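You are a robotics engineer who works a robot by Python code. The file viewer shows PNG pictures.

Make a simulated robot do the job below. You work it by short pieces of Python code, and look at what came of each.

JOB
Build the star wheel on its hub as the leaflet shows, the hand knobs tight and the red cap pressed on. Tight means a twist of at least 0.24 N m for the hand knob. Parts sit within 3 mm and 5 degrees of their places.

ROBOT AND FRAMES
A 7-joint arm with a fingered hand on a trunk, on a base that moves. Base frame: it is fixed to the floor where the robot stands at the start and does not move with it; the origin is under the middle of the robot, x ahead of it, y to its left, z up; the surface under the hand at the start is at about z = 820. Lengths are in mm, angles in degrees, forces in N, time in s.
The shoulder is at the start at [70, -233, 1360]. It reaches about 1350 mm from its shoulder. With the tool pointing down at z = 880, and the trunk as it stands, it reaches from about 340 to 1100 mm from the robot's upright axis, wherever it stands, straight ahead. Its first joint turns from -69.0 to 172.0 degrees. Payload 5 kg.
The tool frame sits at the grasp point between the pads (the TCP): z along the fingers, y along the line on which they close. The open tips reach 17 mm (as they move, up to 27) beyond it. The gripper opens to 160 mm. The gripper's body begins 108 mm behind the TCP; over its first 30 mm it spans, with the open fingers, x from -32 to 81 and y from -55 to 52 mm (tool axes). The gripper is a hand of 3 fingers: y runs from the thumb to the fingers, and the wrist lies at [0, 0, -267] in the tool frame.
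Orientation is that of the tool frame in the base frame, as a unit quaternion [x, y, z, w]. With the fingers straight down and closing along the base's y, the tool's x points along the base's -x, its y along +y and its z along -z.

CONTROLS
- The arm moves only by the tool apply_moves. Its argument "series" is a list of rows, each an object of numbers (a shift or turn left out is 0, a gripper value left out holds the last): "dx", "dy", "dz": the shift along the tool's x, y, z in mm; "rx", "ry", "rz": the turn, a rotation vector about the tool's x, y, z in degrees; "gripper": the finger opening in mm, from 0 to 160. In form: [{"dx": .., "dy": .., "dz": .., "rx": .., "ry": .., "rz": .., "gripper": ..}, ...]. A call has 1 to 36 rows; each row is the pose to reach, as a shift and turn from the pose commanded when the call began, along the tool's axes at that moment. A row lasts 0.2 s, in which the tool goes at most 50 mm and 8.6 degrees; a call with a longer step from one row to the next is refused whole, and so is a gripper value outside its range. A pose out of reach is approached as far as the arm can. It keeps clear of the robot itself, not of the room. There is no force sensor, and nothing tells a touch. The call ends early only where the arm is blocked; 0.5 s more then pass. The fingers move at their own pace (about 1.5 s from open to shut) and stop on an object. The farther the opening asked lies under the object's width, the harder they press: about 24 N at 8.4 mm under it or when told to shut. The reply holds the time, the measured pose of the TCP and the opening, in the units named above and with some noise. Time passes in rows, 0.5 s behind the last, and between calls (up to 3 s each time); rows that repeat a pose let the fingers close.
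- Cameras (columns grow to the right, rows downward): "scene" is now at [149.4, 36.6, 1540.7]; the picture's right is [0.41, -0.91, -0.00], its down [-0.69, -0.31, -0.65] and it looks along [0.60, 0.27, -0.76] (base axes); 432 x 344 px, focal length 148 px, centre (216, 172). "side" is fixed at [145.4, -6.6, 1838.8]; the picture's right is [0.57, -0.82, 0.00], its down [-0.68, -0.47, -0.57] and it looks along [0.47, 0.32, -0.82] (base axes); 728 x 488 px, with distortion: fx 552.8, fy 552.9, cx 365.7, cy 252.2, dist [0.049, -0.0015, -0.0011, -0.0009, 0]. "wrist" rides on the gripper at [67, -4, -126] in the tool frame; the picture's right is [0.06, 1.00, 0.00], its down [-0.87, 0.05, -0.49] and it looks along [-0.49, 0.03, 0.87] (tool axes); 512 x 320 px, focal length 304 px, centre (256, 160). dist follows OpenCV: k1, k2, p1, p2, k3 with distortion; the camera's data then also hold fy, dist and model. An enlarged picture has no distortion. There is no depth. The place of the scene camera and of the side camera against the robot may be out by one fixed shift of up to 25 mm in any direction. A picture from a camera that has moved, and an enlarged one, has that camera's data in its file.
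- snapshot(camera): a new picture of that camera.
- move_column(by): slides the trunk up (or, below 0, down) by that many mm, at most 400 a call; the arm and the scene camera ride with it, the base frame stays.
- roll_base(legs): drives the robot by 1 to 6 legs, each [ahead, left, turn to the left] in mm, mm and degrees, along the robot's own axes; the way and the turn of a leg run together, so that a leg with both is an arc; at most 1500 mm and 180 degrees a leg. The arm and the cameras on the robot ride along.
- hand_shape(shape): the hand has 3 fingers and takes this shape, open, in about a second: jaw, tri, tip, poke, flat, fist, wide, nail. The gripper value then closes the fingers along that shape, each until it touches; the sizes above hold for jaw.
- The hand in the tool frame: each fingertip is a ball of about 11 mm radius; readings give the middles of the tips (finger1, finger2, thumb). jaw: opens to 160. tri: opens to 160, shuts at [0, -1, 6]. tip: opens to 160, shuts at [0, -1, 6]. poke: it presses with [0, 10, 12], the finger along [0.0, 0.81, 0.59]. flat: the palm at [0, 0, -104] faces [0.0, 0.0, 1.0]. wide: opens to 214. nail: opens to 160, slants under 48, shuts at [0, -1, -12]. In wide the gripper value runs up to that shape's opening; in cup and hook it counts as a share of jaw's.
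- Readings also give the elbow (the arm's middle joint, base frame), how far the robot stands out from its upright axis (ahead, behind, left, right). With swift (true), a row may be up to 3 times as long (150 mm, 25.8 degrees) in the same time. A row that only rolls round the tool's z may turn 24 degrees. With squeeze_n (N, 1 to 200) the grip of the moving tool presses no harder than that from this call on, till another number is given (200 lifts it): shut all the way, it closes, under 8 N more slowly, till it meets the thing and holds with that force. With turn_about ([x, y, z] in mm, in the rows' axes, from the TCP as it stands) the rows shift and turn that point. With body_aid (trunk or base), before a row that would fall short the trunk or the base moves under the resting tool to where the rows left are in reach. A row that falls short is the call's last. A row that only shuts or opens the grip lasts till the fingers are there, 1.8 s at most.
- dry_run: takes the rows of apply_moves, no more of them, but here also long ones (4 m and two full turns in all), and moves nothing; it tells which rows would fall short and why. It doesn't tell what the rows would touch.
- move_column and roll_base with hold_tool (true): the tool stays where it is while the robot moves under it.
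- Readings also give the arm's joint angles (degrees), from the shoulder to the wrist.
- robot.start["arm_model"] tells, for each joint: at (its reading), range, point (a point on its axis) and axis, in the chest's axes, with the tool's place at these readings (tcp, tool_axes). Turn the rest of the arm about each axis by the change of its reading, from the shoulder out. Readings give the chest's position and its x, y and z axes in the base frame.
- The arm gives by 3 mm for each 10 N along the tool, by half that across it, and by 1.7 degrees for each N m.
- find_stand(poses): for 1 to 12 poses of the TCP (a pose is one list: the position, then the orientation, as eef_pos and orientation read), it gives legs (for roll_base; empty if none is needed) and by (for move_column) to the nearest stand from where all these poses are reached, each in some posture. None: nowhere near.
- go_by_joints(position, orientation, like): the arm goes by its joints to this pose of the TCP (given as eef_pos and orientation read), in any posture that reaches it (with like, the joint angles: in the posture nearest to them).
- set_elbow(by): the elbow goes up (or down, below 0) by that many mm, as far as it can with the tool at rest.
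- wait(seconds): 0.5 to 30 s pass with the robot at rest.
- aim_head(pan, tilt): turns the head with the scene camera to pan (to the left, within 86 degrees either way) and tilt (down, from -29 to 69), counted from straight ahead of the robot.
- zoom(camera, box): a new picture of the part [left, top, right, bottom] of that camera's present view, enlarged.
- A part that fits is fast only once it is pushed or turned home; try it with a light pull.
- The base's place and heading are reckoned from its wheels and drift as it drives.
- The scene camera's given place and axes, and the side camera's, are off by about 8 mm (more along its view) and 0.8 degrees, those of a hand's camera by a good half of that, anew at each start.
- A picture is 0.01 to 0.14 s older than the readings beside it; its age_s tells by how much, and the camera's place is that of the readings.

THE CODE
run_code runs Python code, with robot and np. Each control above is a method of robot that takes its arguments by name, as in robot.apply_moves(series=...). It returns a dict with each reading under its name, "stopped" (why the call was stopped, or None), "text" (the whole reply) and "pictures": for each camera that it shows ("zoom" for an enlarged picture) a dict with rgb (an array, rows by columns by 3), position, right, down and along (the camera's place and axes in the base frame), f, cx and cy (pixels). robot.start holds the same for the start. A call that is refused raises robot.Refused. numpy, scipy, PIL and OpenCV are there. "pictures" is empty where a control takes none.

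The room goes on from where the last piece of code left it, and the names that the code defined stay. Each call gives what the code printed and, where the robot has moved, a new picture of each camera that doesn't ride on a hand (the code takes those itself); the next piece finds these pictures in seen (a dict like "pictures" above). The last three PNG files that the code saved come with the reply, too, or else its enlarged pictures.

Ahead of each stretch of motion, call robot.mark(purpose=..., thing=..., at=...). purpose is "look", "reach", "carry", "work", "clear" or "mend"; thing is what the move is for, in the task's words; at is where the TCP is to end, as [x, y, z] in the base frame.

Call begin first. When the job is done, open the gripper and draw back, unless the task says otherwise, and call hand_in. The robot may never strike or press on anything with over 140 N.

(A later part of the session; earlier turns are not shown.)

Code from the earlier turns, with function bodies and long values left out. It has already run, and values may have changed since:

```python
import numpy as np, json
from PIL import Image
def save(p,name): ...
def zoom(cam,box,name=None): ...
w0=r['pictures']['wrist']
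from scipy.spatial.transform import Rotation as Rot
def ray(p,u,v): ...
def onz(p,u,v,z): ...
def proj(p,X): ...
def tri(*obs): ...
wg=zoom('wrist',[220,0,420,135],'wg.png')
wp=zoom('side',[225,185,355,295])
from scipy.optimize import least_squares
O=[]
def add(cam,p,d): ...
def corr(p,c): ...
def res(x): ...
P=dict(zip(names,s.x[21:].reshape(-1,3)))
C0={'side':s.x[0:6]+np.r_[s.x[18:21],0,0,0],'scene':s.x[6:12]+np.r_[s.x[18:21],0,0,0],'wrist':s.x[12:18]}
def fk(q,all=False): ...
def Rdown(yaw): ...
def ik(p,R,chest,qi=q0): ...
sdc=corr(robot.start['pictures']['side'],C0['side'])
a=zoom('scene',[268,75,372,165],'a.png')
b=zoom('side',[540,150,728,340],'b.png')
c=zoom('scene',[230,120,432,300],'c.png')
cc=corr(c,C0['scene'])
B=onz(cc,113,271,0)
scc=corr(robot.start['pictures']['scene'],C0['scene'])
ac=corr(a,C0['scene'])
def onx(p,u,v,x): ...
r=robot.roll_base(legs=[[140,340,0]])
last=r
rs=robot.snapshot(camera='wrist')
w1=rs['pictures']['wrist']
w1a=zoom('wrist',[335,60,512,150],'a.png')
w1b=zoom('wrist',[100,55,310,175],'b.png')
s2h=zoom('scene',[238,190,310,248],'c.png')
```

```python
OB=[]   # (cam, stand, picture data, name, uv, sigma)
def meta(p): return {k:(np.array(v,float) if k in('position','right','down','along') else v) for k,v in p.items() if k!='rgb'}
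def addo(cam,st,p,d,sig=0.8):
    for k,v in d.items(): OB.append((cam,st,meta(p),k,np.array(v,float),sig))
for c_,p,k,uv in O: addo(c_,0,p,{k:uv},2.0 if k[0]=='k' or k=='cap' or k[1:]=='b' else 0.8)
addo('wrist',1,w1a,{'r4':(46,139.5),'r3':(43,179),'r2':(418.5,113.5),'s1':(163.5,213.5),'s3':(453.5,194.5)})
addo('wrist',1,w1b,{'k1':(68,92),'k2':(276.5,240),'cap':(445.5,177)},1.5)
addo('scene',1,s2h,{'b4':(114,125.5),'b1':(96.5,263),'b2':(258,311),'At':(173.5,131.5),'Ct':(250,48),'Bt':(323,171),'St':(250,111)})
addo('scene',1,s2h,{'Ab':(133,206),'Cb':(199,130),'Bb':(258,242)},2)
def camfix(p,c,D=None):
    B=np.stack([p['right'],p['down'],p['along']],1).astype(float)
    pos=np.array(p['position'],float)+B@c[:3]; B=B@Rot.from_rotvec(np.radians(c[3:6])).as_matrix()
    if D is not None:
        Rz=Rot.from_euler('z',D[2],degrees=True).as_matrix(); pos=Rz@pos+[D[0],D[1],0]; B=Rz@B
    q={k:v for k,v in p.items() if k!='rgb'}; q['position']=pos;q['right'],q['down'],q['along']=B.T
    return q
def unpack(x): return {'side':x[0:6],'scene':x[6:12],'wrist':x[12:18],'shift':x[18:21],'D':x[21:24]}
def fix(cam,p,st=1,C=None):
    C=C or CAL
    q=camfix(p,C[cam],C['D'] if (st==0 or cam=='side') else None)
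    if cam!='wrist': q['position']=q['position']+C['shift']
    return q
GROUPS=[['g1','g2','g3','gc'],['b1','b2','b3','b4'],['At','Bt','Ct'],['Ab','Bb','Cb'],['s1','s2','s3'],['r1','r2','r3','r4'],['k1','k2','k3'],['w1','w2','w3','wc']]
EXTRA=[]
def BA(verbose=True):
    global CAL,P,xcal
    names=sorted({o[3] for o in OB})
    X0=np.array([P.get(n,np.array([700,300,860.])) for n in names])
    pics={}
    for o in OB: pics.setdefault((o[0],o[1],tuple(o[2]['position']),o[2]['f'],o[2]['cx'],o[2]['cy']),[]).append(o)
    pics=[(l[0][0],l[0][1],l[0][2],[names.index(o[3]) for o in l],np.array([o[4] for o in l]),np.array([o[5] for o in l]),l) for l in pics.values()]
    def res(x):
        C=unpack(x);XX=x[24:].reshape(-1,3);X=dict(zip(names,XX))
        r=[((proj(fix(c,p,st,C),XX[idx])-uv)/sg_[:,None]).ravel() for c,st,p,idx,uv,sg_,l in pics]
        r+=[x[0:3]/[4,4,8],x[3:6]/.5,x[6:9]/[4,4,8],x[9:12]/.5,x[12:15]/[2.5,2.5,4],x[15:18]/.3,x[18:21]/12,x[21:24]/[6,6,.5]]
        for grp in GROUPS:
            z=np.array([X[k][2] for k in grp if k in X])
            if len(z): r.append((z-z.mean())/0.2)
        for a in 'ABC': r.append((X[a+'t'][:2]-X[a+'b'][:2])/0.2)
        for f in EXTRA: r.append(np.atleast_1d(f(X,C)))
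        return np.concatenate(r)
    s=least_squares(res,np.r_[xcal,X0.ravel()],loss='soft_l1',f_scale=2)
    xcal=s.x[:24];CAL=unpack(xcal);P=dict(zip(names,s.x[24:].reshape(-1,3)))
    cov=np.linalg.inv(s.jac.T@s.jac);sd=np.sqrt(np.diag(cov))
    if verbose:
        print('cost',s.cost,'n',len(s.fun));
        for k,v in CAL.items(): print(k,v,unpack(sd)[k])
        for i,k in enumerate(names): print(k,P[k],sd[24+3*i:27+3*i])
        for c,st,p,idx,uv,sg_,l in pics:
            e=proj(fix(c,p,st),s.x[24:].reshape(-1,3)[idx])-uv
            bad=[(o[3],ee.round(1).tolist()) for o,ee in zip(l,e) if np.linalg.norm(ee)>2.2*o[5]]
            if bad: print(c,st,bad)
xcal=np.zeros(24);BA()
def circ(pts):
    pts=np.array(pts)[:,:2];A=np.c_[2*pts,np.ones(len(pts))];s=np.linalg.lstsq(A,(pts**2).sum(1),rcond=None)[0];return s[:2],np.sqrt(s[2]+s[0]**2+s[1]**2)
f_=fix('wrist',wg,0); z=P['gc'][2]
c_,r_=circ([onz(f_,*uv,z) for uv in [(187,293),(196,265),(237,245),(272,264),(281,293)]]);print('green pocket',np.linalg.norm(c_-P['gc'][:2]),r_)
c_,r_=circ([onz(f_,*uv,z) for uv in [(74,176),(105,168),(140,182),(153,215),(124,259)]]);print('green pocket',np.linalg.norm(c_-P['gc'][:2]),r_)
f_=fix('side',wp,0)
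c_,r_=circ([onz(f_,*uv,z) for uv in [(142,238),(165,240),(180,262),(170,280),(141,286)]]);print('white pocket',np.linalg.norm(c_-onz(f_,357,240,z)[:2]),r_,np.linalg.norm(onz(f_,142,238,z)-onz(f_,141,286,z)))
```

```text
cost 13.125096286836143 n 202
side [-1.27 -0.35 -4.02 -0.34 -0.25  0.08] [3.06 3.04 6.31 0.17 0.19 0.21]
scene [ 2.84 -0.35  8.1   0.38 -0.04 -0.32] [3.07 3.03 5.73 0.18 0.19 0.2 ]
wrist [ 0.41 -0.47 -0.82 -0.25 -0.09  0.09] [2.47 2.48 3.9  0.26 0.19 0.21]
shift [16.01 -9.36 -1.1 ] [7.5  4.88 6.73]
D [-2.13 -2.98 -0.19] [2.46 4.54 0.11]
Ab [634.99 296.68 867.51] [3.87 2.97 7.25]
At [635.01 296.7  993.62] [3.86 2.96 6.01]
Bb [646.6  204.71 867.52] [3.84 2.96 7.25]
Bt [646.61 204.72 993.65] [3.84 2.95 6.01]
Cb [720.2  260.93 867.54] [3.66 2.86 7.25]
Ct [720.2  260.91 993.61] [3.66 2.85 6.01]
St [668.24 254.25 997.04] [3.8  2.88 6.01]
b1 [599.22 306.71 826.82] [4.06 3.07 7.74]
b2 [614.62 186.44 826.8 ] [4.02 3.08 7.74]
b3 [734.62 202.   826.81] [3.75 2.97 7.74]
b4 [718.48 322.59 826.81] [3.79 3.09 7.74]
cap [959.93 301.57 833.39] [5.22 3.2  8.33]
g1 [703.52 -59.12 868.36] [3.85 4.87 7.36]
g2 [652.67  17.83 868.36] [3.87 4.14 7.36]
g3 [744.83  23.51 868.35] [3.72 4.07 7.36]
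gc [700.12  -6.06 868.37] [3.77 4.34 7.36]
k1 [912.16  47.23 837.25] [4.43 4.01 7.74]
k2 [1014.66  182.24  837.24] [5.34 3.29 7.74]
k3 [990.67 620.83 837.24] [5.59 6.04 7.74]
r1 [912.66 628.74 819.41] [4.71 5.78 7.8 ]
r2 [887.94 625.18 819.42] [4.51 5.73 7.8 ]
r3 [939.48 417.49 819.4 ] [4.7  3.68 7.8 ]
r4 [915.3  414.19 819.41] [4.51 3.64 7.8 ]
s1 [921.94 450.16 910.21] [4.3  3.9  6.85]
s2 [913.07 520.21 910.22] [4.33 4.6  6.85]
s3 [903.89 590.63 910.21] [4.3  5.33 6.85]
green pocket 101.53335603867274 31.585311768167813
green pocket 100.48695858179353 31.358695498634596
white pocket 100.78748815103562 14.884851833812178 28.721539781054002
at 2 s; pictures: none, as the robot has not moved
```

```python
Dn=np.diag([-1.,1,-1])
def orth(B):
    U,_,Vt=np.linalg.svd(B);return U@Vt
MR=orth(Dn.T@np.stack([w0['right'],w0['down'],w0['along']],1)); Mp=np.array([67.,-3.8,-126.1])
def campose(p):
    B=orth(np.stack([p['right'],p['down'],p['along']],1)); R=B@MR.T
    return np.array(p['position'])-R@Mp,R
def yawtilt(R):
    yaw=np.degrees(np.arctan2(-R[0,1],R[1,1])); return yaw,np.degrees(Rot.from_matrix(R@Rdown(yaw).T).as_rotvec())[:2]
CP,CR=campose(w1); print(CP,yawtilt(CR))
LOG=[]; GRIP=160.
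def status(r,quiet=False):
    global last,WP,TP,TR
    last=r; WP=robot.snapshot(camera='wrist')['pictures']['wrist']; TP,TR=campose(WP)
    Re=Rot.from_quat(r['orientation']).as_matrix()
    LOG.append((CP.copy(),CR.copy(),TP.copy(),TR.copy(),np.array(r['eef_pos']),Re,r))
    if not quiet:
        y,t=yawtilt(TR)
        print('t',r['clock'],'stopped',r['stopped'],'| cmd',CP,round(yawtilt(CR)[0],2),'| cam-tcp',TP,round(y,2),t,'| eef',r['eef_pos'],round(yawtilt(Re)[0],2),'| w',r['gripper_width'])
        print('   err',TP-CP,np.degrees(Rot.from_matrix(TR@CR.T).as_rotvec()),'q',r['joint angles'],'tips',r['fingertips'])
def rows_of(poses):
    out=[]
    for p,R,g in poses:
        d=CR.T@(p-CP); rv=np.degrees(Rot.from_matrix(CR.T@R).as_rotvec())
        row=dict(dx=float(d[0]),dy=float(d[1]),dz=float(d[2]),rx=float(rv[0]),ry=float(rv[1]),rz=float(rv[2]))
        if g is not None: row['gripper']=float(g)
        out.append(row)
    return out
def send(poses,dry=False,quiet=False,**kw):
    global CP,CR,GRIP
    rows=rows_of(poses)
    if dry: print(len(rows),robot.dry_run(series=rows)['text']); return
    r=robot.apply_moves(series=rows,**kw)
    CP,CR=np.array(poses[-1][0],float),poses[-1][1].copy()
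    for p,R,g in poses:
        if g is not None: GRIP=g
    status(r,quiet)
    if r['stopped'] or 'short' in r['text']: print(r['text'])
    return r
def path(wps,v=40,w=7.5,blend=25,ease=True):
    # wps: (pos, yaw or R, gripper or None); one flowing path with rounded corners
    from scipy.spatial.transform import Slerp
    Ps=[CP]+[np.array(a[0],float) for a in wps]; Rs=[CR]+[Rdown(a[1]) if np.isscalar(a[1]) else a[1] for a in wps]
    Gs=[GRIP]
    for a in wps: Gs.append(a[2] if len(a)>2 and a[2] is not None else Gs[-1])
    S=[0.]
    for i,a in enumerate(wps):
        vv=a[3] if len(a)>3 else v
        S.append(S[-1]+max(np.linalg.norm(Ps[i+1]-Ps[i])/vv,np.degrees(Rot.from_matrix(Rs[i].T@Rs[i+1]).magnitude())/w,0.5))
    S=np.array(S);L=S[-1]
    n=int(np.ceil(L+(1.0 if ease and L>2 else 0)-1e-6)); wt=np.ones(n)
    if ease and L>2: wt[0]=wt[-1]=0.5
    ss=np.minimum(np.cumsum(wt)/wt.sum()*L,L); sl=Slerp(S,Rot.from_matrix(np.array(Rs))); Ps=np.array(Ps)
    chg=any(g!=GRIP for g in Gs)
    return [(np.array([np.interp(s,S,Ps[:,k]) for k in range(3)]),sl(s).as_matrix(),(np.interp(s,S,Gs) if chg else None)) for s in ss]
pl=path([([682,165,1085],72)])
send(pl,dry=True)
robot.mark(purpose='reach',thing='green star plate',at=[700,-6,866])
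send(pl); w2=WP; save(w2,'w2.png')
```

```text
[ 829.26  248.03 1192.91] (np.float64(-0.25159164868938), array([-0.03,  0.07]))
11 every row is in reach
fingertips at the last pose, as now bent (base frame): [[589.0, 179.0, 1081.0], [598.0, 208.0, 1081.0], [767.0, 137.0, 1082.0]]
t 5.5 stopped None | cmd [ 682.  165. 1085.] 72.0 | cam-tcp [ 681.65  165.89 1087.81] 71.65 [ 0.14 -0.17] | eef [682.1, 166.1, 1085.2] 71.7 | w 159.9
   err [-0.35  0.89  2.81] [ 0.14 -0.17 -0.35] q [123.4, 39.3, -118.1, 135.8, -68.1, 13.3, 20.9] tips [[15.5, 89.8, 6.4], [-14.4, 90.2, 6.1], [0.0, -92.4, 4.8]]
at 6 s; pictures: scene, side, w2.png
```

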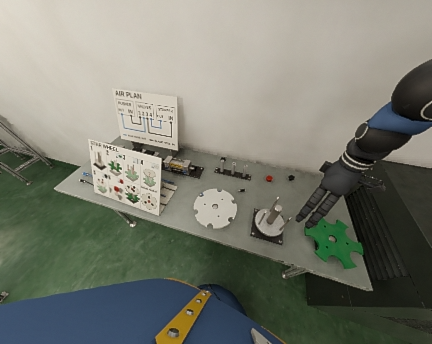

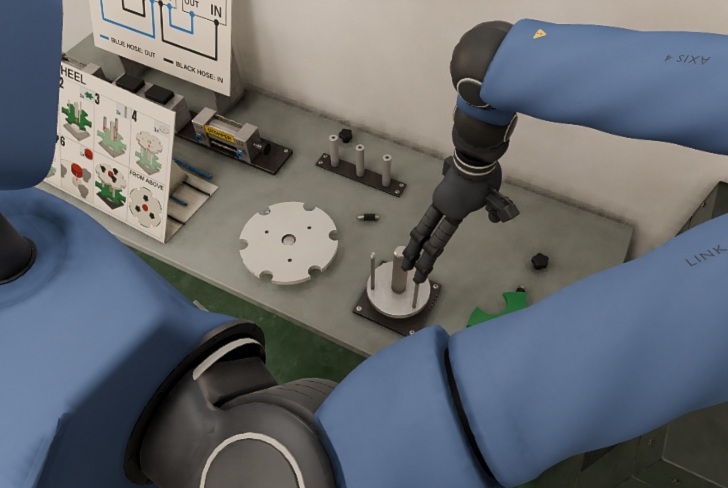

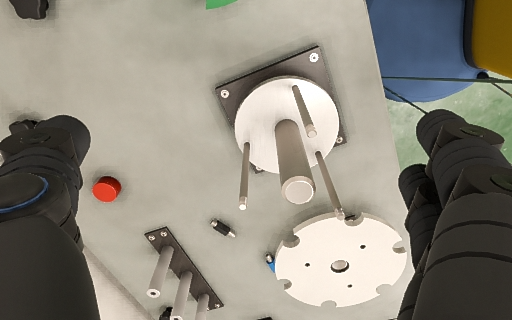

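```python
p=robot.snapshot(camera='wrist')['pictures']['wrist']; a,b=campose(p); print(a,yawtilt(b),p['age_s'],w2['age_s'])
w2a=zoom('wrist',[228,140,356,228],'a.png')
w2b=zoom('wrist',[205,35,365,185],'b.png')
w2c=zoom('wrist',[262,205,422,315],'c.png')
for p in (w2a,w2b,w2c): print(campose(p)[0])
```

```text
[ 681.65  165.89 1087.81] (np.float64(71.65108459503088), array([ 0.14, -0.17])) 0.026 0.026
[ 681.65  165.89 1087.81]
[ 681.65  165.89 1087.81]
[ 681.65  165.89 1087.81]
at 6 s; pictures: a.png, b.png, c.png
```

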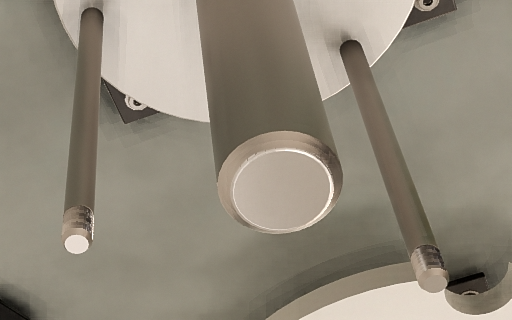

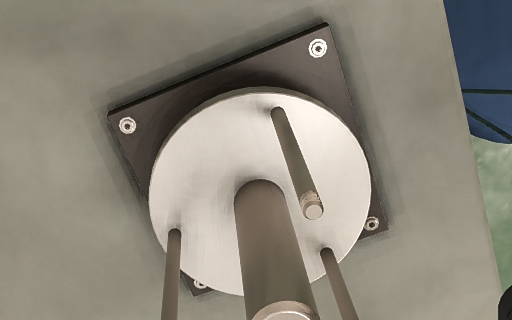

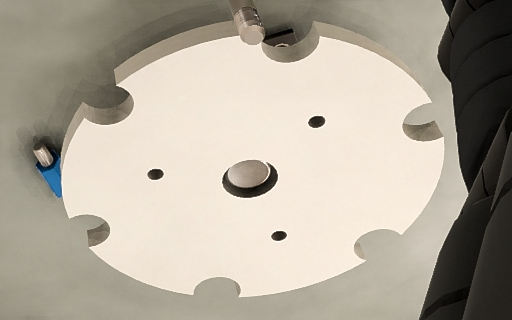

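```python
addo('wrist',1,w2a,{'Ct':(77,243.5),'At':(433,283),'St':(282.5,190.5)})
addo('wrist',1,w2b,{'Bt':(313,212),'b2':(318,48),'b3':(127.5,125),'b1':(371.5,224)})
addo('wrist',1,w2c,{'w2':(155,174),'w3':(316.5,121.5),'w1':(279,236),'wc':(250,178)})
addo('side',0,wp,{'wc':(357,240),'w1':(260.5,206),'w2':(448,188),'w3':(361.5,331)})
for k,uv in {'wc':(357,240),'w1':(260.5,206),'w2':(448,188),'w3':(361.5,331)}.items(): P[k]=onz(fix('side',wp,0),*uv,868)
PD={}
def pkey(cam,p): return (cam,)+tuple(np.round(np.array(p['position'],float),1))
def nudge(q,d,cam):
    R=Rot.from_rotvec(np.radians(d[3:])).as_matrix(); q=dict(q)
    q['position']=q['position']+d[:3]
    for k in('right','down','along'): q[k]=R@q[k]
    return q
def fixp(cam,p,st=1):
    q=fix(cam,p,st); k=pkey(cam,p)
    return nudge(q,PD[k],cam) if k in PD else q
def BA(verbose=True,show=None):
    global CAL,P,xcal
    names=sorted({o[3] for o in OB})
    X0=np.array([P.get(n,np.array([700,300,860.])) for n in names])
    keys=sorted({pkey(o[0],o[2]) for o in OB if o[0]!='side'})
    pics={}
    for o in OB: pics.setdefault((o[0],o[1],tuple(o[2]['position']),o[2]['f'],o[2]['cx'],o[2]['cy']),[]).append(o)
    pics=[(l[0][0],l[0][1],l[0][2],[names.index(o[3]) for o in l],np.array([o[4] for o in l]),np.array([o[5] for o in l]),l,(keys.index(pkey(l[0][0],l[0][2])) if l[0][0]!='side' else None)) for l in pics.values()]
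    nk=24+6*len(keys)
    def res(x):
        C=unpack(x);D=x[24:nk].reshape(-1,6);XX=x[nk:].reshape(-1,3);X=dict(zip(names,XX))
        r=[]
        for c,st,p,idx,uv,sg_,l,ki in pics:
            q=fix(c,p,st,C)
            if ki is not None: q=nudge(q,D[ki],c)
            r.append(((proj(q,XX[idx])-uv)/sg_[:,None]).ravel())
        r+=[x[0:3]/[4,4,8],x[3:6]/.5,x[6:9]/[4,4,8],x[9:12]/.5,x[12:15]/[2.5,2.5,4],x[15:18]/.3,x[18:21]/12,x[21:24]/[6,6,.5],(D/[.9,.9,.9,.12,.12,.12]).ravel()]
        for grp in GROUPS:
            z=np.array([X[k][2] for k in grp if k in X])
            if len(z): r.append((z-z.mean())/0.1)
        for a in 'ABC': r.append((X[a+'t'][:2]-X[a+'b'][:2])/0.2)
        for f in EXTRA: r.append(np.atleast_1d(f(X,C)))
        return np.concatenate(r)
    s=least_squares(res,np.r_[xcal,np.concatenate([PD.get(k,np.zeros(6)) for k in keys]),X0.ravel()],loss='soft_l1',f_scale=2,x_scale='jac')
    xcal=s.x[:24];CAL=unpack(xcal);P.update(zip(names,s.x[nk:].reshape(-1,3)));PD.update(zip(keys,s.x[24:nk].reshape(-1,6)))
    cov=np.linalg.inv(s.jac.T@s.jac);sd=np.sqrt(np.diag(cov))
    if verbose:
        print('cost',s.cost,'dof',len(s.fun)-len(s.x));
        for k,v in CAL.items(): print(k,v,unpack(sd)[k])
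        for k in keys: print(k[0],np.array(k[1:]),PD[k])
        for i,k in enumerate(names):
            if show is None or k in show: print(k,P[k],sd[nk+3*i:nk+3+3*i])
        for c,st,p,idx,uv,sg_,l,ki in pics:
            e=proj(fixp(c,p,st),s.x[nk:].reshape(-1,3)[idx])-uv
            bad=[(o[3],ee.round(1).tolist()) for o,ee in zip(l,e) if np.linalg.norm(ee)>2.2*o[5]]
            if bad: print(c,st,bad)
def tripat(pts):
    pts=np.array(pts)[:,:2];c=pts.mean(0);d=pts-c;a=np.degrees(np.arctan2(d[:,1],d[:,0]))
    return c,np.linalg.norm(d,axis=1),a%120
BA()
for g in (['At','Bt','Ct'],['g1','g2','g3'],['w1','w2','w3']): print(tripat([P[k] for k in g]))
```

```text
cost 16.113994756723894 dof 122
side [-1.48  0.21 -2.3  -0.35 -0.21  0.13] [3.1  3.09 5.92 0.17 0.19 0.21]
scene [ 2.97 -0.97  7.5   0.38  0.   -0.23] [3.11 3.05 5.61 0.18 0.22 0.22]
wrist [ 1.92 -1.96 -3.25 -0.24 -0.1   0.07] [1.74 2.09 3.5  0.16 0.17 0.21]
shift [17.54 -8.44 -2.88] [5.89 4.87 6.77]
D [-0.69 -0.2  -0.09] [2.42 3.59 0.17]
scene [ 149.4   36.6 1540.7] [-0.01 -0.02  0.11 -0.01 -0.    0.  ]
scene [ 291.2  380.1 1540.4] [ 0.15 -0.08 -0.15  0.01 -0.02  0.01]
wrist [ 621.7  -92.3 1318.8] [ 0.05 -0.03 -0.04 -0.03 -0.05 -0.  ]
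wrist [ 663.8  100.8 1213.7] [-0.01 -0.24 -0.01  0.   -0.02 -0.01]
wrist [ 762.4  244.6 1319.1] [-0.12  0.32  0.06  0.04  0.02 -0.  ]
Ab [633.79 298.15 872.71] [2.15 2.44 5.57]
At [633.82 298.16 997.7 ] [2.14 2.43 4.62]
Bb [645.3  207.09 872.71] [1.97 1.85 5.57]
Bt [645.32 207.1  997.72] [1.97 1.84 4.62]
Cb [718.02 262.8  872.72] [1.71 2.1  5.57]
Ct [718.03 262.78 997.72] [1.7  2.09 4.63]
St [ 665.39  255.94 1002.91] [1.9  2.11 4.61]
b1 [598.14 308.17 832.63] [2.46 2.56 5.74]
b2 [613.46 189.   832.62] [2.25 1.82 5.74]
b3 [732.31 204.29 832.63] [1.68 1.74 5.75]
b4 [716.52 323.7  832.63] [2.17 2.69 5.75]
cap [954.85 302.93 839.85] [3.37 2.77 6.87]
g1 [702.12 -54.33 873.03] [2.09 2.13 5.56]
g2 [651.61  21.95 873.03] [2.14 1.78 5.56]
g3 [743.01  27.67 873.03] [1.87 1.7  5.56]
gc [698.7   -1.7  873.04] [2.   1.84 5.56]
k1 [907.75  51.17 843.68] [2.22 1.86 6.18]
k2 [1009.08  184.85  843.68] [3.11 2.18 6.18]
k3 [985.12 618.94 843.68] [4.05 5.61 6.18]
r1 [907.96 626.79 825.94] [3.19 5.46 6.19]
r2 [883.53 623.3  825.95] [3.02 5.45 6.19]
r3 [934.6  417.68 825.94] [2.75 3.52 6.19]
r4 [910.68 414.42 825.94] [2.58 3.48 6.19]
s1 [917.35 450.08 915.71] [2.57 3.73 5.53]
s2 [908.55 519.45 915.71] [2.75 4.39 5.53]
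s3 [899.44 589.18 915.71] [2.87 5.03 5.53]
w1 [621.61 566.45 873.3 ] [2.87 4.61 5.49]
w2 [682.31 497.1  873.29] [2.44 3.93 5.49]
w3 [592.27 479.17 873.3 ] [2.8  3.88 5.49]
wc [632.08 514.06 873.3 ] [2.68 4.13 5.49]
(array([665.72, 256.02]), array([52.86, 53.  , 52.74]), array([7.12, 7.36, 7.37]))
(array([698.91,  -1.57]), array([52.86, 52.83, 52.91]), array([33.48, 33.56, 33.55]))
(array([632.06, 514.24]), array([53.24, 53.09, 53.04]), array([101.33, 101.16, 101.39]))
at 6 s; pictures: none, as the robot has not moved
```

```python
pl=path([([699,-1.6,935],93.7)])
send(pl); w3=WP; save(w3,'w3.png')
w3a=zoom('wrist',[130,10,400,180],'a.png')
s3g=zoom('scene',[295,170,385,275],'b.png')
```

```text
t 7.4 stopped None | cmd [699.   -1.6 935. ] 93.7 | cam-tcp [696.08   1.62 934.25] 93.6 [0.45 0.19] | eef [695.1, 1.3, 934.6] 93.56 | w 159.9
   err [-2.92  3.22 -0.75] [ 0.45  0.19 -0.1 ] q [112.2, 56.6, -128.5, 129.8, -67.2, -3.0, -25.4] tips [[15.5, 89.8, 6.4], [-14.4, 90.2, 6.1], [0.0, -92.4, 4.8]]
at 7 s; pictures: scene, side, w3.png, a.png, b.png
```

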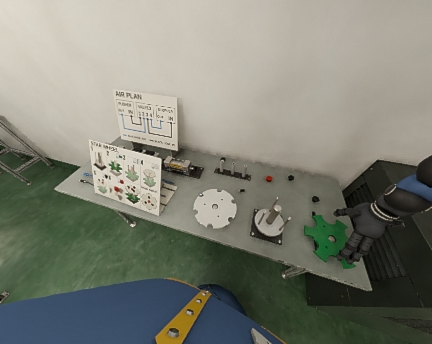

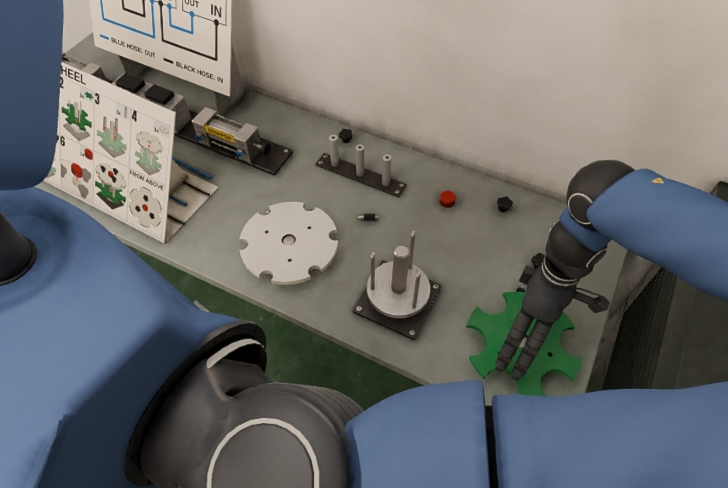

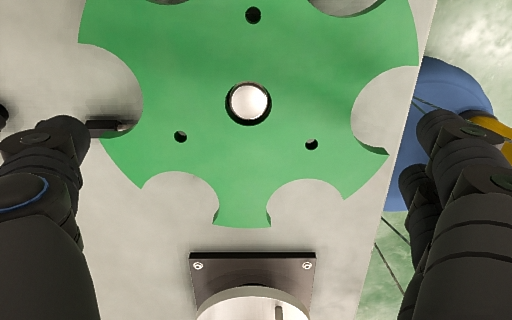

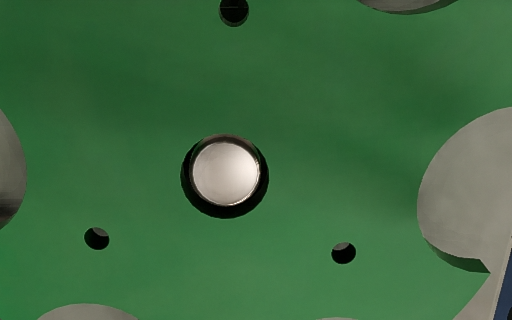

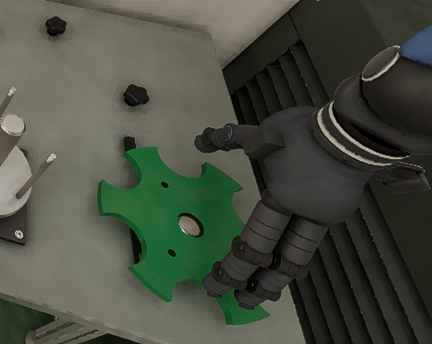

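```python
from scipy.ndimage import map_coordinates, gaussian_filter
from PIL import ImageDraw
def cur(cam):
    return robot.snapshot(camera=cam)['pictures'][cam]
def zoom_at(cam,X,half_mm,base=None,minw=None):
    base=base or cur(cam); q=fixp(cam,base); uv=proj(q,X)[0]; H,W=base['rgb'].shape[:2]
    d=(np.array(X)-q['position'])@q['along']; h=max(half_mm*base['f']/d,H/12); w=h*W/H
    l=np.clip(uv[0]-w,0,W-2*w);t=np.clip(uv[1]-h,0,H-2*h)
    return zoom(cam,[int(l),int(t),int(min(W,l+2*w)),int(min(H,t+2*h))])
def fitcirc(p,q,X,r,search=1.5,sign=0,ang=(0,360),iters=3,fixr=False,draw=None):
    # p picture, q its corrected camera; circle level at X[2]; sign=+1: brighter outside
    im=gaussian_filter(p['rgb'].astype(float),(0.8,0.8,0)); X=np.array(X,float); th=np.radians(np.linspace(ang[0],ang[1],120,endpoint=False)); dirs=np.c_[np.cos(th),np.sin(th),0*th]
    for it in range(iters):
        rr=r+np.linspace(-search,search,61); pts=X+dirs[:,None,:]*rr[None,:,None]; uv=proj(q,pts.reshape(-1,3))-0.5
        v=np.stack([map_coordinates(im[...,c],[uv[:,1],uv[:,0]],order=1,mode='nearest') for c in range(3)],-1).reshape(len(th),61,3)
        g=np.gradient(v,axis=1); g=np.linalg.norm(g,axis=2) if sign==0 else sign*g.sum(2)
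        k=g[:,2:-2].argmax(1)+2; e=X[:2]+dirs[:,:2]*rr[k][:,None]
        s=least_squares(lambda z:np.linalg.norm(e-z[:2],axis=1)-(r if fixr else z[2]),[X[0],X[1],r],loss='cauchy',f_scale=0.1)
        X[:2]=s.x[:2]; r=r if fixr else s.x[2]; search=max(search*0.55,0.5)
    if draw is not None:
        t2=np.radians(np.arange(0,360,12.));d=ImageDraw.Draw(draw)
        for u,v in proj(q,X+np.c_[np.cos(t2),np.sin(t2),0*t2]*r): d.point((u,v),fill=(255,0,255))
    return X,r,np.median(np.abs(s.fun)),proj(q,X)[0]
addo('wrist',1,w3a,{'g1':(234,10),'g2':(343.5,253),'g3':(96.5,238),'gc':(224.5,176)},1.0)
addo('wrist',1,w3,{'b2':(307,266),'b3':(198,266)},0.6)
BA(show=['g1','g2','g3','gc','St'])
ims=[]
for k,r_ in [('g1',4.7),('g2',4.7),('g3',4.7),('gc',16)]:
    p=zoom_at('wrist',P[k],r_*1.6); q=fixp('wrist',p); im=Image.fromarray(p['rgb'])
    print(k,P[k],fitcirc(p,q,P[k],r_,1.2,0,draw=im)); ims.append(np.array(im))
Image.fromarray(np.vstack([np.hstack(ims[:2]),np.hstack(ims[2:])])).save('a.png')
b=zoom('wrist',[330,40,512,190],'b.png')
```

```text
cost 17.43284525564886 dof 134
side [-1.59 -0.05 -2.91 -0.36 -0.2   0.13] [3.09 3.   5.72 0.16 0.18 0.21]
scene [ 2.94 -0.73  7.65  0.39  0.   -0.23] [3.11 2.98 5.62 0.17 0.21 0.21]
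wrist [ 2.65 -2.06 -3.29 -0.23 -0.1   0.03] [1.53 2.03 3.42 0.15 0.16 0.2 ]
shift [15.82 -7.24 -2.06] [5.13 4.55 6.2 ]
D [-1.07 -0.87 -0.11] [2.15 2.79 0.15]
scene [ 149.4   36.6 1540.7] [-0.03 -0.03  0.08 -0.01  0.   -0.  ]
scene [ 291.2  380.1 1540.4] [ 0.16 -0.06 -0.13  0.02 -0.03  0.01]
wrist [ 621.7  -92.3 1318.8] [ 0.06 -0.04 -0.04 -0.03 -0.05 -0.  ]
wrist [ 663.8  100.8 1213.7] [ 0.05 -0.05 -0.25  0.01 -0.02 -0.03]
wrist [ 704.5  -66.  1059.8] [-0.05 -0.2   0.29 -0.   -0.02  0.04]
wrist [ 762.4  244.6 1319.1] [-0.15  0.34  0.02  0.05  0.03 -0.02]
St [ 664.77  256.82 1001.8 ] [1.7  1.76 4.02]
g1 [701.74 -54.39 871.04] [1.61 1.37 4.21]
g2 [651.11  22.2  871.04] [1.71 1.38 4.21]
g3 [742.85  27.77 871.03] [1.44 1.21 4.21]
gc [698.5   -1.74 871.03] [1.57 1.3  4.21]
g1 [701.74 -54.39 871.04] (array([701.68, -54.15, 871.04]), np.float64(4.6184364244289), np.float64(0.01857656972398125), array([260.34,  93.92]))
g2 [651.11  22.2  871.04] (array([650.95,  22.55, 871.04]), np.float64(4.645129473740001), np.float64(0.016931555224874106), array([259.58, 166.39]))
g3 [742.85  27.77 871.03] (array([742.66,  27.96, 871.03]), np.float64(4.621666279567035), np.float64(0.01918156185619946), array([261.58, 165.01]))
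gc [698.5   -1.74 871.03] (array([698.45,  -1.24, 871.03]), np.float64(15.477439511886821), np.float64(0.050027450180684774), array([259.75, 166.29]))
at 7 s; pictures: a.png, b.png
```

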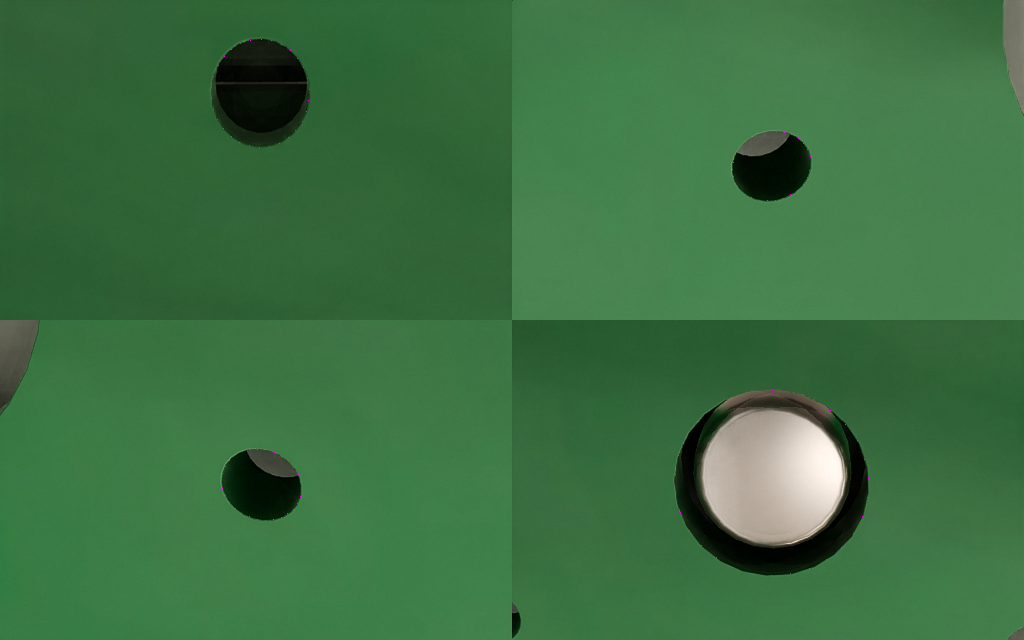

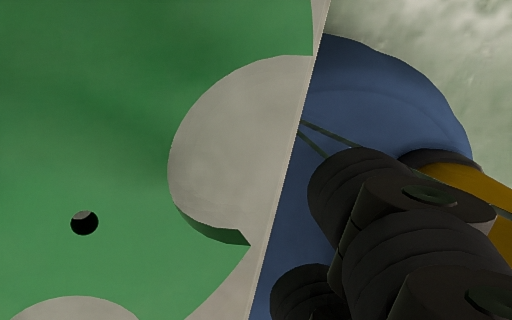

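```python
q=fixp('wrist',b); top=onz(q,250,246,871.03)
for z in (863,861,859,857): print(z,proj(q,[top[0],top[1],z]))
def toolcam(p,c=None):
    # camera data in the tool frame
    q={k:v for k,v in p.items() if k!='rgb'}; q['position']=Mp.copy(); q['right'],q['down'],q['along']=MR.T
    return camfix(q,CAL['wrist'] if c is None else c)
def ball(dr,q,X,r,col):
    d=np.array(X)-q['position'];L=np.linalg.norm(d);d/=L;a=np.cross(d,[0.3,0.2,1]);a/=np.linalg.norm(a);b_=np.cross(d,a)
    t=np.linspace(0,2*np.pi,60);rr=r*np.sqrt(1-(r/L)**2);c=np.array(X)-d*r*r/L
    for u,v in proj(q,c+rr*(np.outer(np.cos(t),a)+np.outer(np.sin(t),b_))): dr.ellipse((u-1,v-1,u+1,v+1),fill=col)
ims=[]
for box in ([0,95,160,195],[352,100,512,220]):
    p=zoom('wrist',box); im=Image.fromarray((255*(p['rgb']/255.)**0.5).astype('uint8')); dr=ImageDraw.Draw(im)
    for X in last['fingertips']:
        ball(dr,toolcam(p),X,11,(255,0,0)); ball(dr,toolcam(p,np.zeros(6)),X,11,(0,255,255))
    ims.append(np.array(im))
Image.fromarray(np.hstack(ims)).save('a.png'); print(toolcam(p)['position'])
```

```text
863 [[241.21 234.71]]
861 [[239.11 232.01]]
859 [[237.05 229.35]]
857 [[235.01 226.73]]
[  70.57   -1.37 -127.95]
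at 7 s; pictures: a.png
```

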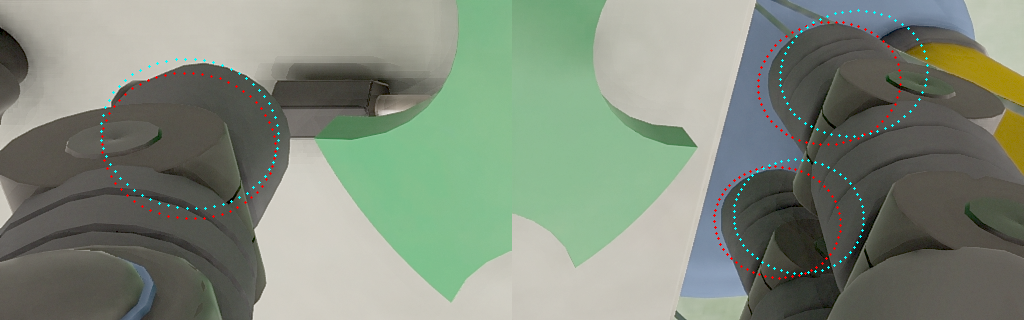

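```python
def meas():
    # fused measured TCP
    Re=Rot.from_quat(last['orientation']).as_matrix()
    return (TP+np.array(last['eef_pos']))/2, Rot.from_matrix(np.array([TR,Re])).mean().as_matrix()
mp,mR=meas(); off=mp-CP; print(off)
tgt=np.array([694.8,-1.7,872.5])
send(path([(tgt-off*[0.8,0.8,0.5],93.7)],v=25)); save(WP,'a.png')
```

```text
[-3.41  3.06 -0.57]
t 8.7 stopped None | cmd [697.53  -4.15 872.79] 93.7 | cam-tcp [692.59  -1.19 872.  ] 93.62 [-0.01  0.04] | eef [693.3, -2.8, 872.8] 93.73 | w 159.9
   err [-4.94  2.96 -0.79] [-0.01  0.04 -0.08] q [103.7, 56.8, -126.5, 127.3, -65.7, -8.8, -27.7] tips [[15.5, 89.8, 6.4], [-14.4, 90.2, 6.1], [0.0, -92.4, 4.8]]
at 9 s; pictures: scene, side, a.png
```

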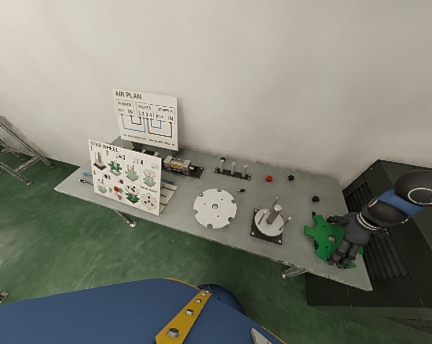

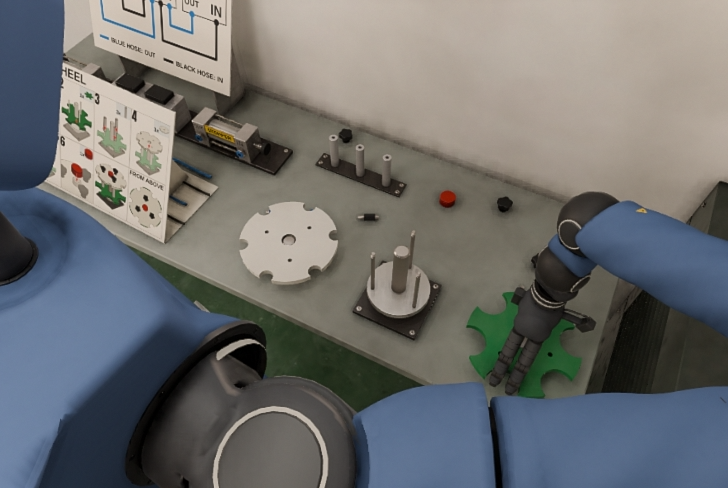

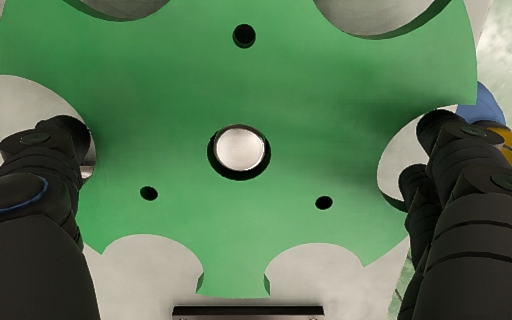

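```python
RS=52.85
def xform(q,R,t):
    # camera q expressed in the frame (R,t)
    q=dict(q); q['position']=R.T@(q['position']-t)
    for k in('right','down','along'): q[k]=R.T@q[k]
    return q
def zoom_uv(cam,uv,h):
    W,H={'wrist':(512,320),'scene':(432,344),'side':(728,488)}[cam]; h=max(h,H/12); w=h*W/H
    l=np.clip(uv[0]-w,0,W-2*w);t=np.clip(uv[1]-h,0,H-2*h)
    return zoom(cam,[int(l),int(t),int(min(W,l+2*w)),int(min(H,t+2*h))])
def platepose(R,t,use=(0,1,2,3),search=2.0,name='a.png',rh=4.63,rc=15.5):
    # plate frame (z up, origin at the top face's centre, hole 0 on +x) in the tool frame
    Xs=[np.array([RS*np.cos(a),RS*np.sin(a),0]) for a in np.radians([0,120,240])]+[np.zeros(3)]; rs=[rh]*3+[rc]
    base=cur('wrist'); qb=xform(toolcam(base),R,t); pics={}
    for i in use:
        d=(Xs[i]-qb['position'])@qb['along']; pics[i]=zoom_uv('wrist',proj(qb,Xs[i])[0],(rs[i]+7)*304/d)
    for it in range(3):
        obs=[];ims=[];info=[]
        for i in use:
            p=pics[i];q=xform(toolcam(p),R,t);im=Image.fromarray(p['rgb'])
            X,r_,e,uv=fitcirc(p,q,Xs[i],rs[i],search if it==0 else 0.7,0,draw=im); obs.append((toolcam(p),Xs[i],uv)); ims.append(np.array(im)); info.append((round(r_,2),round(e,3)))
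        def f(x):
            RR=Rot.from_rotvec(x[3:]).as_matrix()@R
            return np.r_[np.concatenate([(proj(q,RR@X+t+x[:3])[0]-uv)*304/q['f']/0.1 for q,X,uv in obs]),x[3:]/0.05]
        s=least_squares(f,np.zeros(6)); R=Rot.from_rotvec(s.x[3:]).as_matrix()@R; t=t+s.x[:3]
    while len(ims)<4: ims.append(ims[0]*0)
    if name: Image.fromarray(np.vstack([np.hstack(ims[:2]),np.hstack(ims[2:])])).save(name)
    print('plate in tool',t,'normal',np.degrees(R[:2,2]),'hole0 dir',np.degrees(np.arctan2(R[1,0],R[0,0])),'res',np.abs(s.fun).max().round(2),info)
    return R,t
Rw=Rot.from_euler('z',33.5,degrees=True).as_matrix(); mp,mR=meas()
gR,gt=platepose(mR.T@Rw,mR.T@(np.array([698.4,-1.4,871])-mp))
```

```text
plate in tool [ 0.51 -5.31  0.23] normal [-0.24 -0.02] hole0 dir -119.78981826396962 res 0.24 [(np.float64(4.62), np.float64(0.018)), (np.float64(4.63), np.float64(0.017)), (np.float64(4.6), np.float64(0.017)), (np.float64(15.4), np.float64(0.05))]
at 9 s; pictures: a.png
```

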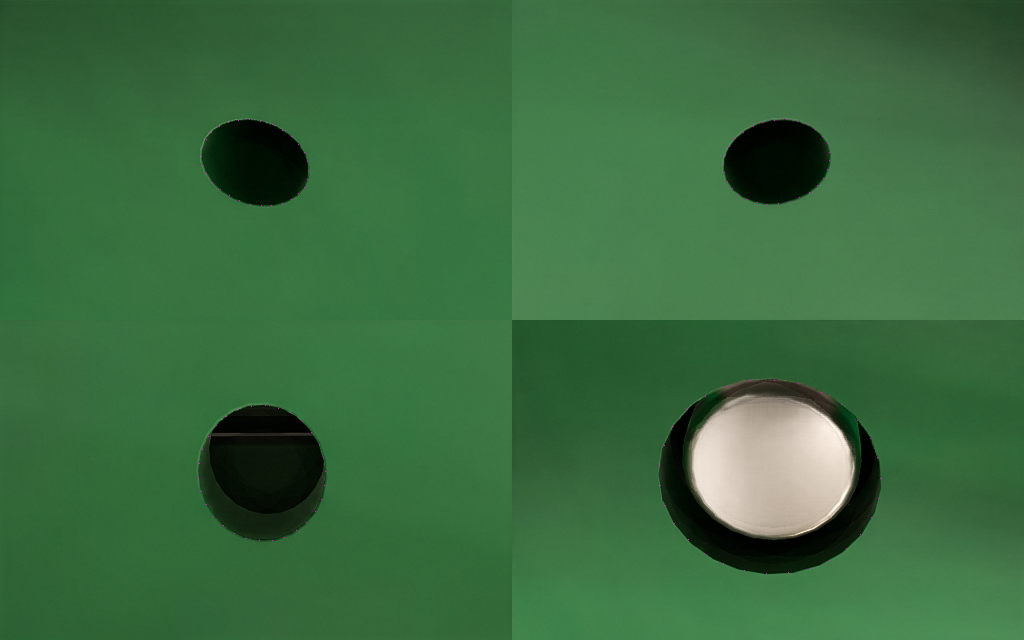

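```python
send([(CP,CR,130.)]); save(WP,'b.png')
gR,gt=platepose(gR,gt)
```

```text
t 10.0 stopped None | cmd [697.53  -4.15 872.79] 93.7 | cam-tcp [694.21  -1.92 871.7 ] 93.64 [0.07 0.11] | eef [693.7, -1.7, 873.0] 93.73 | w 144.2
   err [-3.32  2.23 -1.09] [ 0.07  0.11 -0.06] q [103.8, 56.8, -126.5, 127.3, -65.6, -8.8, -27.7] tips [[14.3, 80.6, 8.2], [-15.4, 80.3, 7.9], [-0.2, -80.6, 5.5]]
plate in tool [ 0.95 -2.72 -0.18] normal [0.41 1.1 ] hole0 dir -119.92772672585554 res 4.38 [(np.float64(4.54), np.float64(0.254)), (np.float64(4.68), np.float64(0.052)), (np.float64(4.47), np.float64(0.017)), (np.float64(15.27), np.float64(0.106))]
at 10 s; pictures: scene, side, b.png, a.png
```

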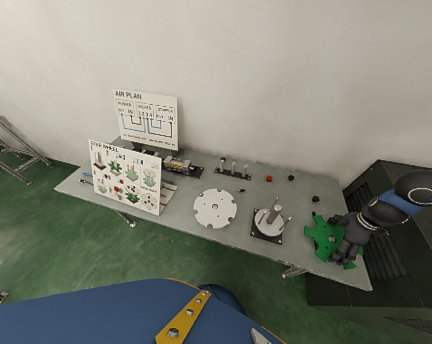

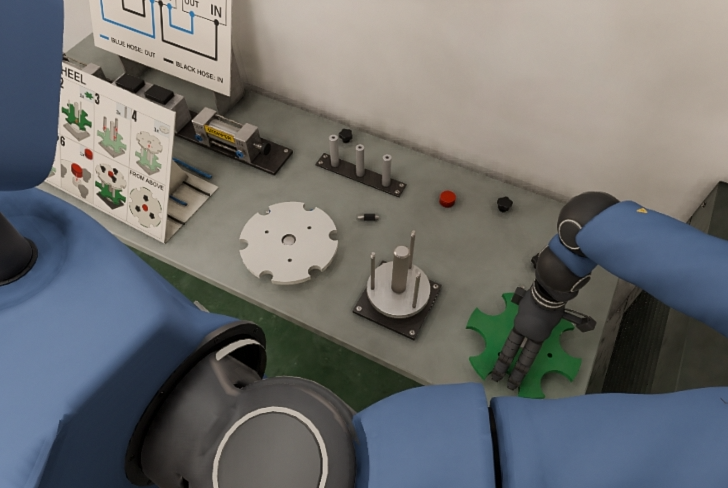

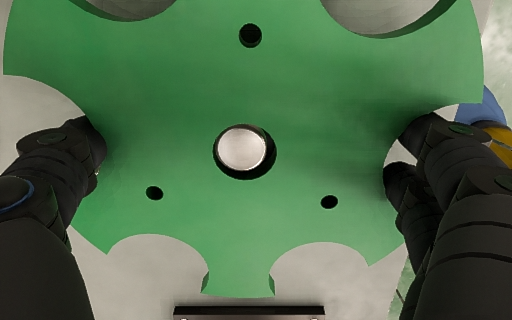

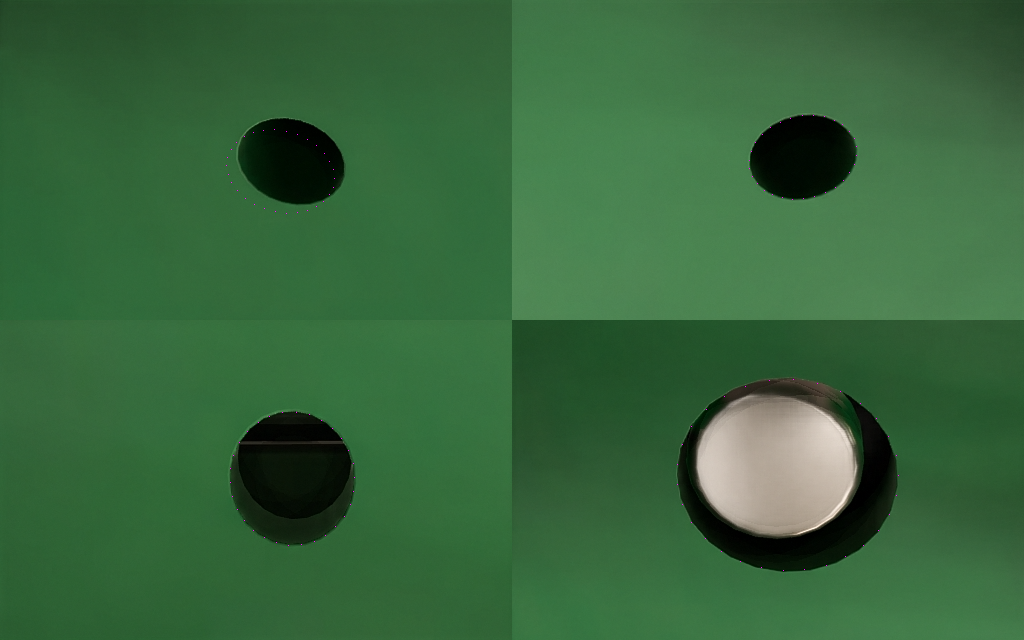

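```python
HUB=np.array([664.9,256.8]); HA=7.25
yw=93.7-(33.5-HA)
hov=np.r_[HUB-(Rdown(yw)@np.array([0.8,-2.5,0]))[:2],1023]
robot.mark(purpose='carry',thing='green star plate',at=[float(hov[0]),float(hov[1]),875])
pl=path([(CP+[0,0,22],93.7,None,15),(CP+[-2,15,110],88),([690,70,1035],80),([672,200,1043],yw+1),(hov+[1,-6,14],yw,None,25),(hov+[1,-1,0],yw,None,15)])
send(pl); save(WP,'b.png')
gR,gt=platepose(gR,gt)
```

```text
t 13.3 stopped None | cmd [ 663.9  257.5 1023. ] 67.45 | cam-tcp [ 660.97  259.34 1023.68] 67.28 [-0.06  0.14] | eef [661.1, 259.0, 1024.5] 67.32 | w 143.4
   err [-2.93  1.85  0.68] [-0.06  0.14 -0.17] q [110.5, 28.9, -110.7, 134.7, -70.5, 5.5, 36.0] tips [[14.3, 80.6, 8.2], [-15.4, 80.3, 7.9], [-0.2, -80.6, 5.5]]
plate in tool [ 0.78 -2.5   0.84] normal [ 0.26 -0.11] hole0 dir -120.10249543135973 res 0.34 [(np.float64(4.6), np.float64(0.018)), (np.float64(4.62), np.float64(0.017)), (np.float64(4.62), np.float64(0.032)), (np.float64(15.43), np.float64(0.049))]
at 13 s; pictures: scene, side, b.png, a.png
```

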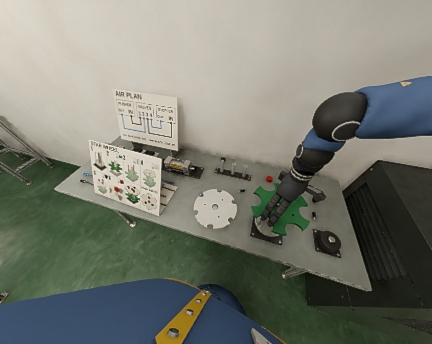

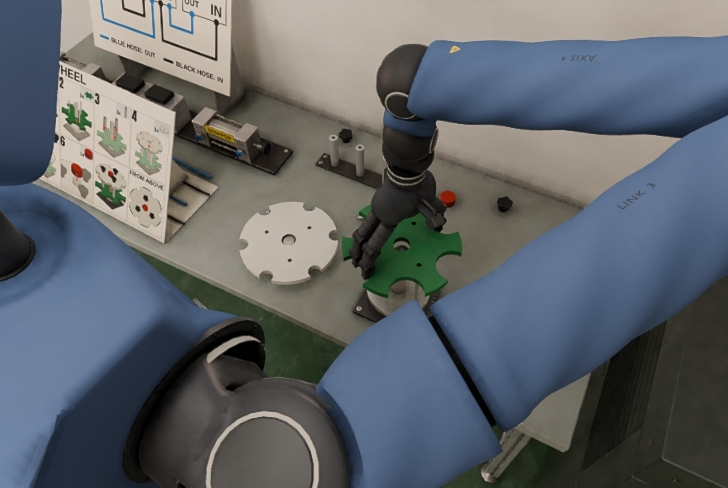

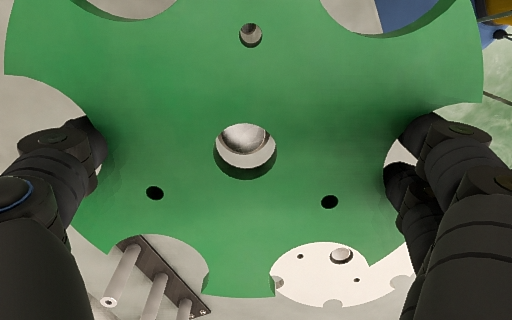

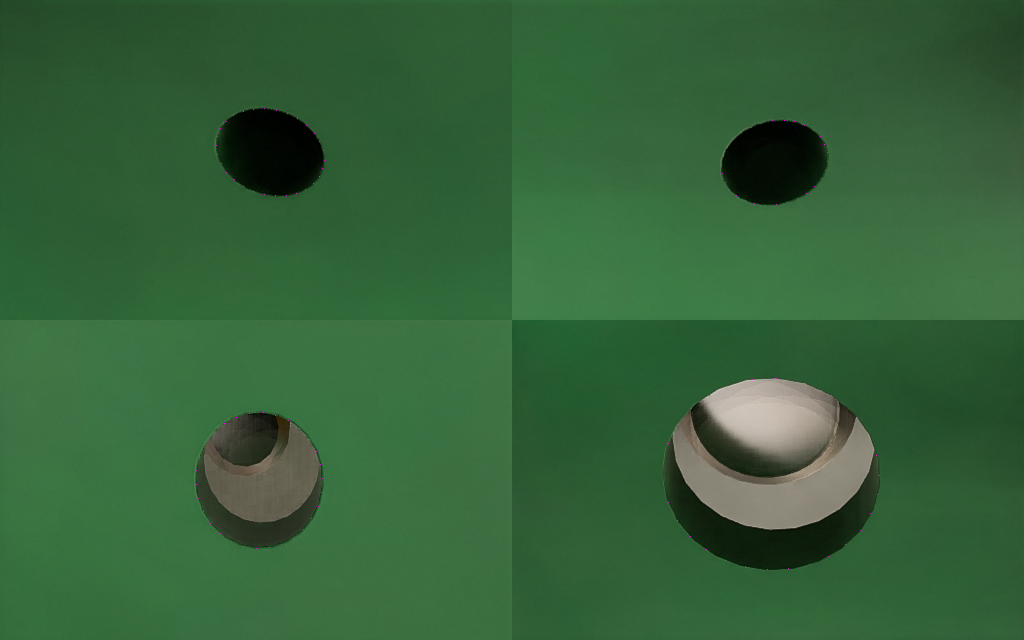

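```python
w4=WP
q=fixp('wrist',w2a); im=Image.fromarray(w2a['rgb'])
print(fitcirc(w2a,q,P['St'],11.5,1.0,0,draw=im)); print(fitcirc(w2a,q,P['Ct'],2.6,0.6,0,draw=im))
print('shaft dia',np.linalg.norm(onz(q,217.5,185,999)-onz(q,343,178,999)),'stud',np.linalg.norm(onz(q,63,215,990)-onz(q,94.5,218,990)))
qb=xform(toolcam(w4),gR,gt)
pc=zoom_uv('wrist',proj(qb,[0,0,-10])[0],30); pb=zoom_uv('wrist',proj(qb,[RS*np.cos(4.18879),RS*np.sin(4.18879),0])[0],20)
for p,n in((pc,'a.png'),(pb,'b.png')): Image.fromarray(p['rgb']).resize((1024,640),Image.LANCZOS).save(n)
w4a=zoom('wrist',[80,220,400,320],'c.png')
```

```text
(array([ 664.76,  256.81, 1001.8 ]), np.float64(11.808025542646817), np.float64(0.16621558906586031), array([282.3 , 190.29]))
(array([717.73, 263.96, 996.59]), np.float64(3.006110462992015), np.float64(0.04749066721191397), array([ 76.72, 244.33]))
shaft dia 29.87872572295761 stud 8.029089267395351
at 13 s; pictures: a.png, b.png, c.png
```

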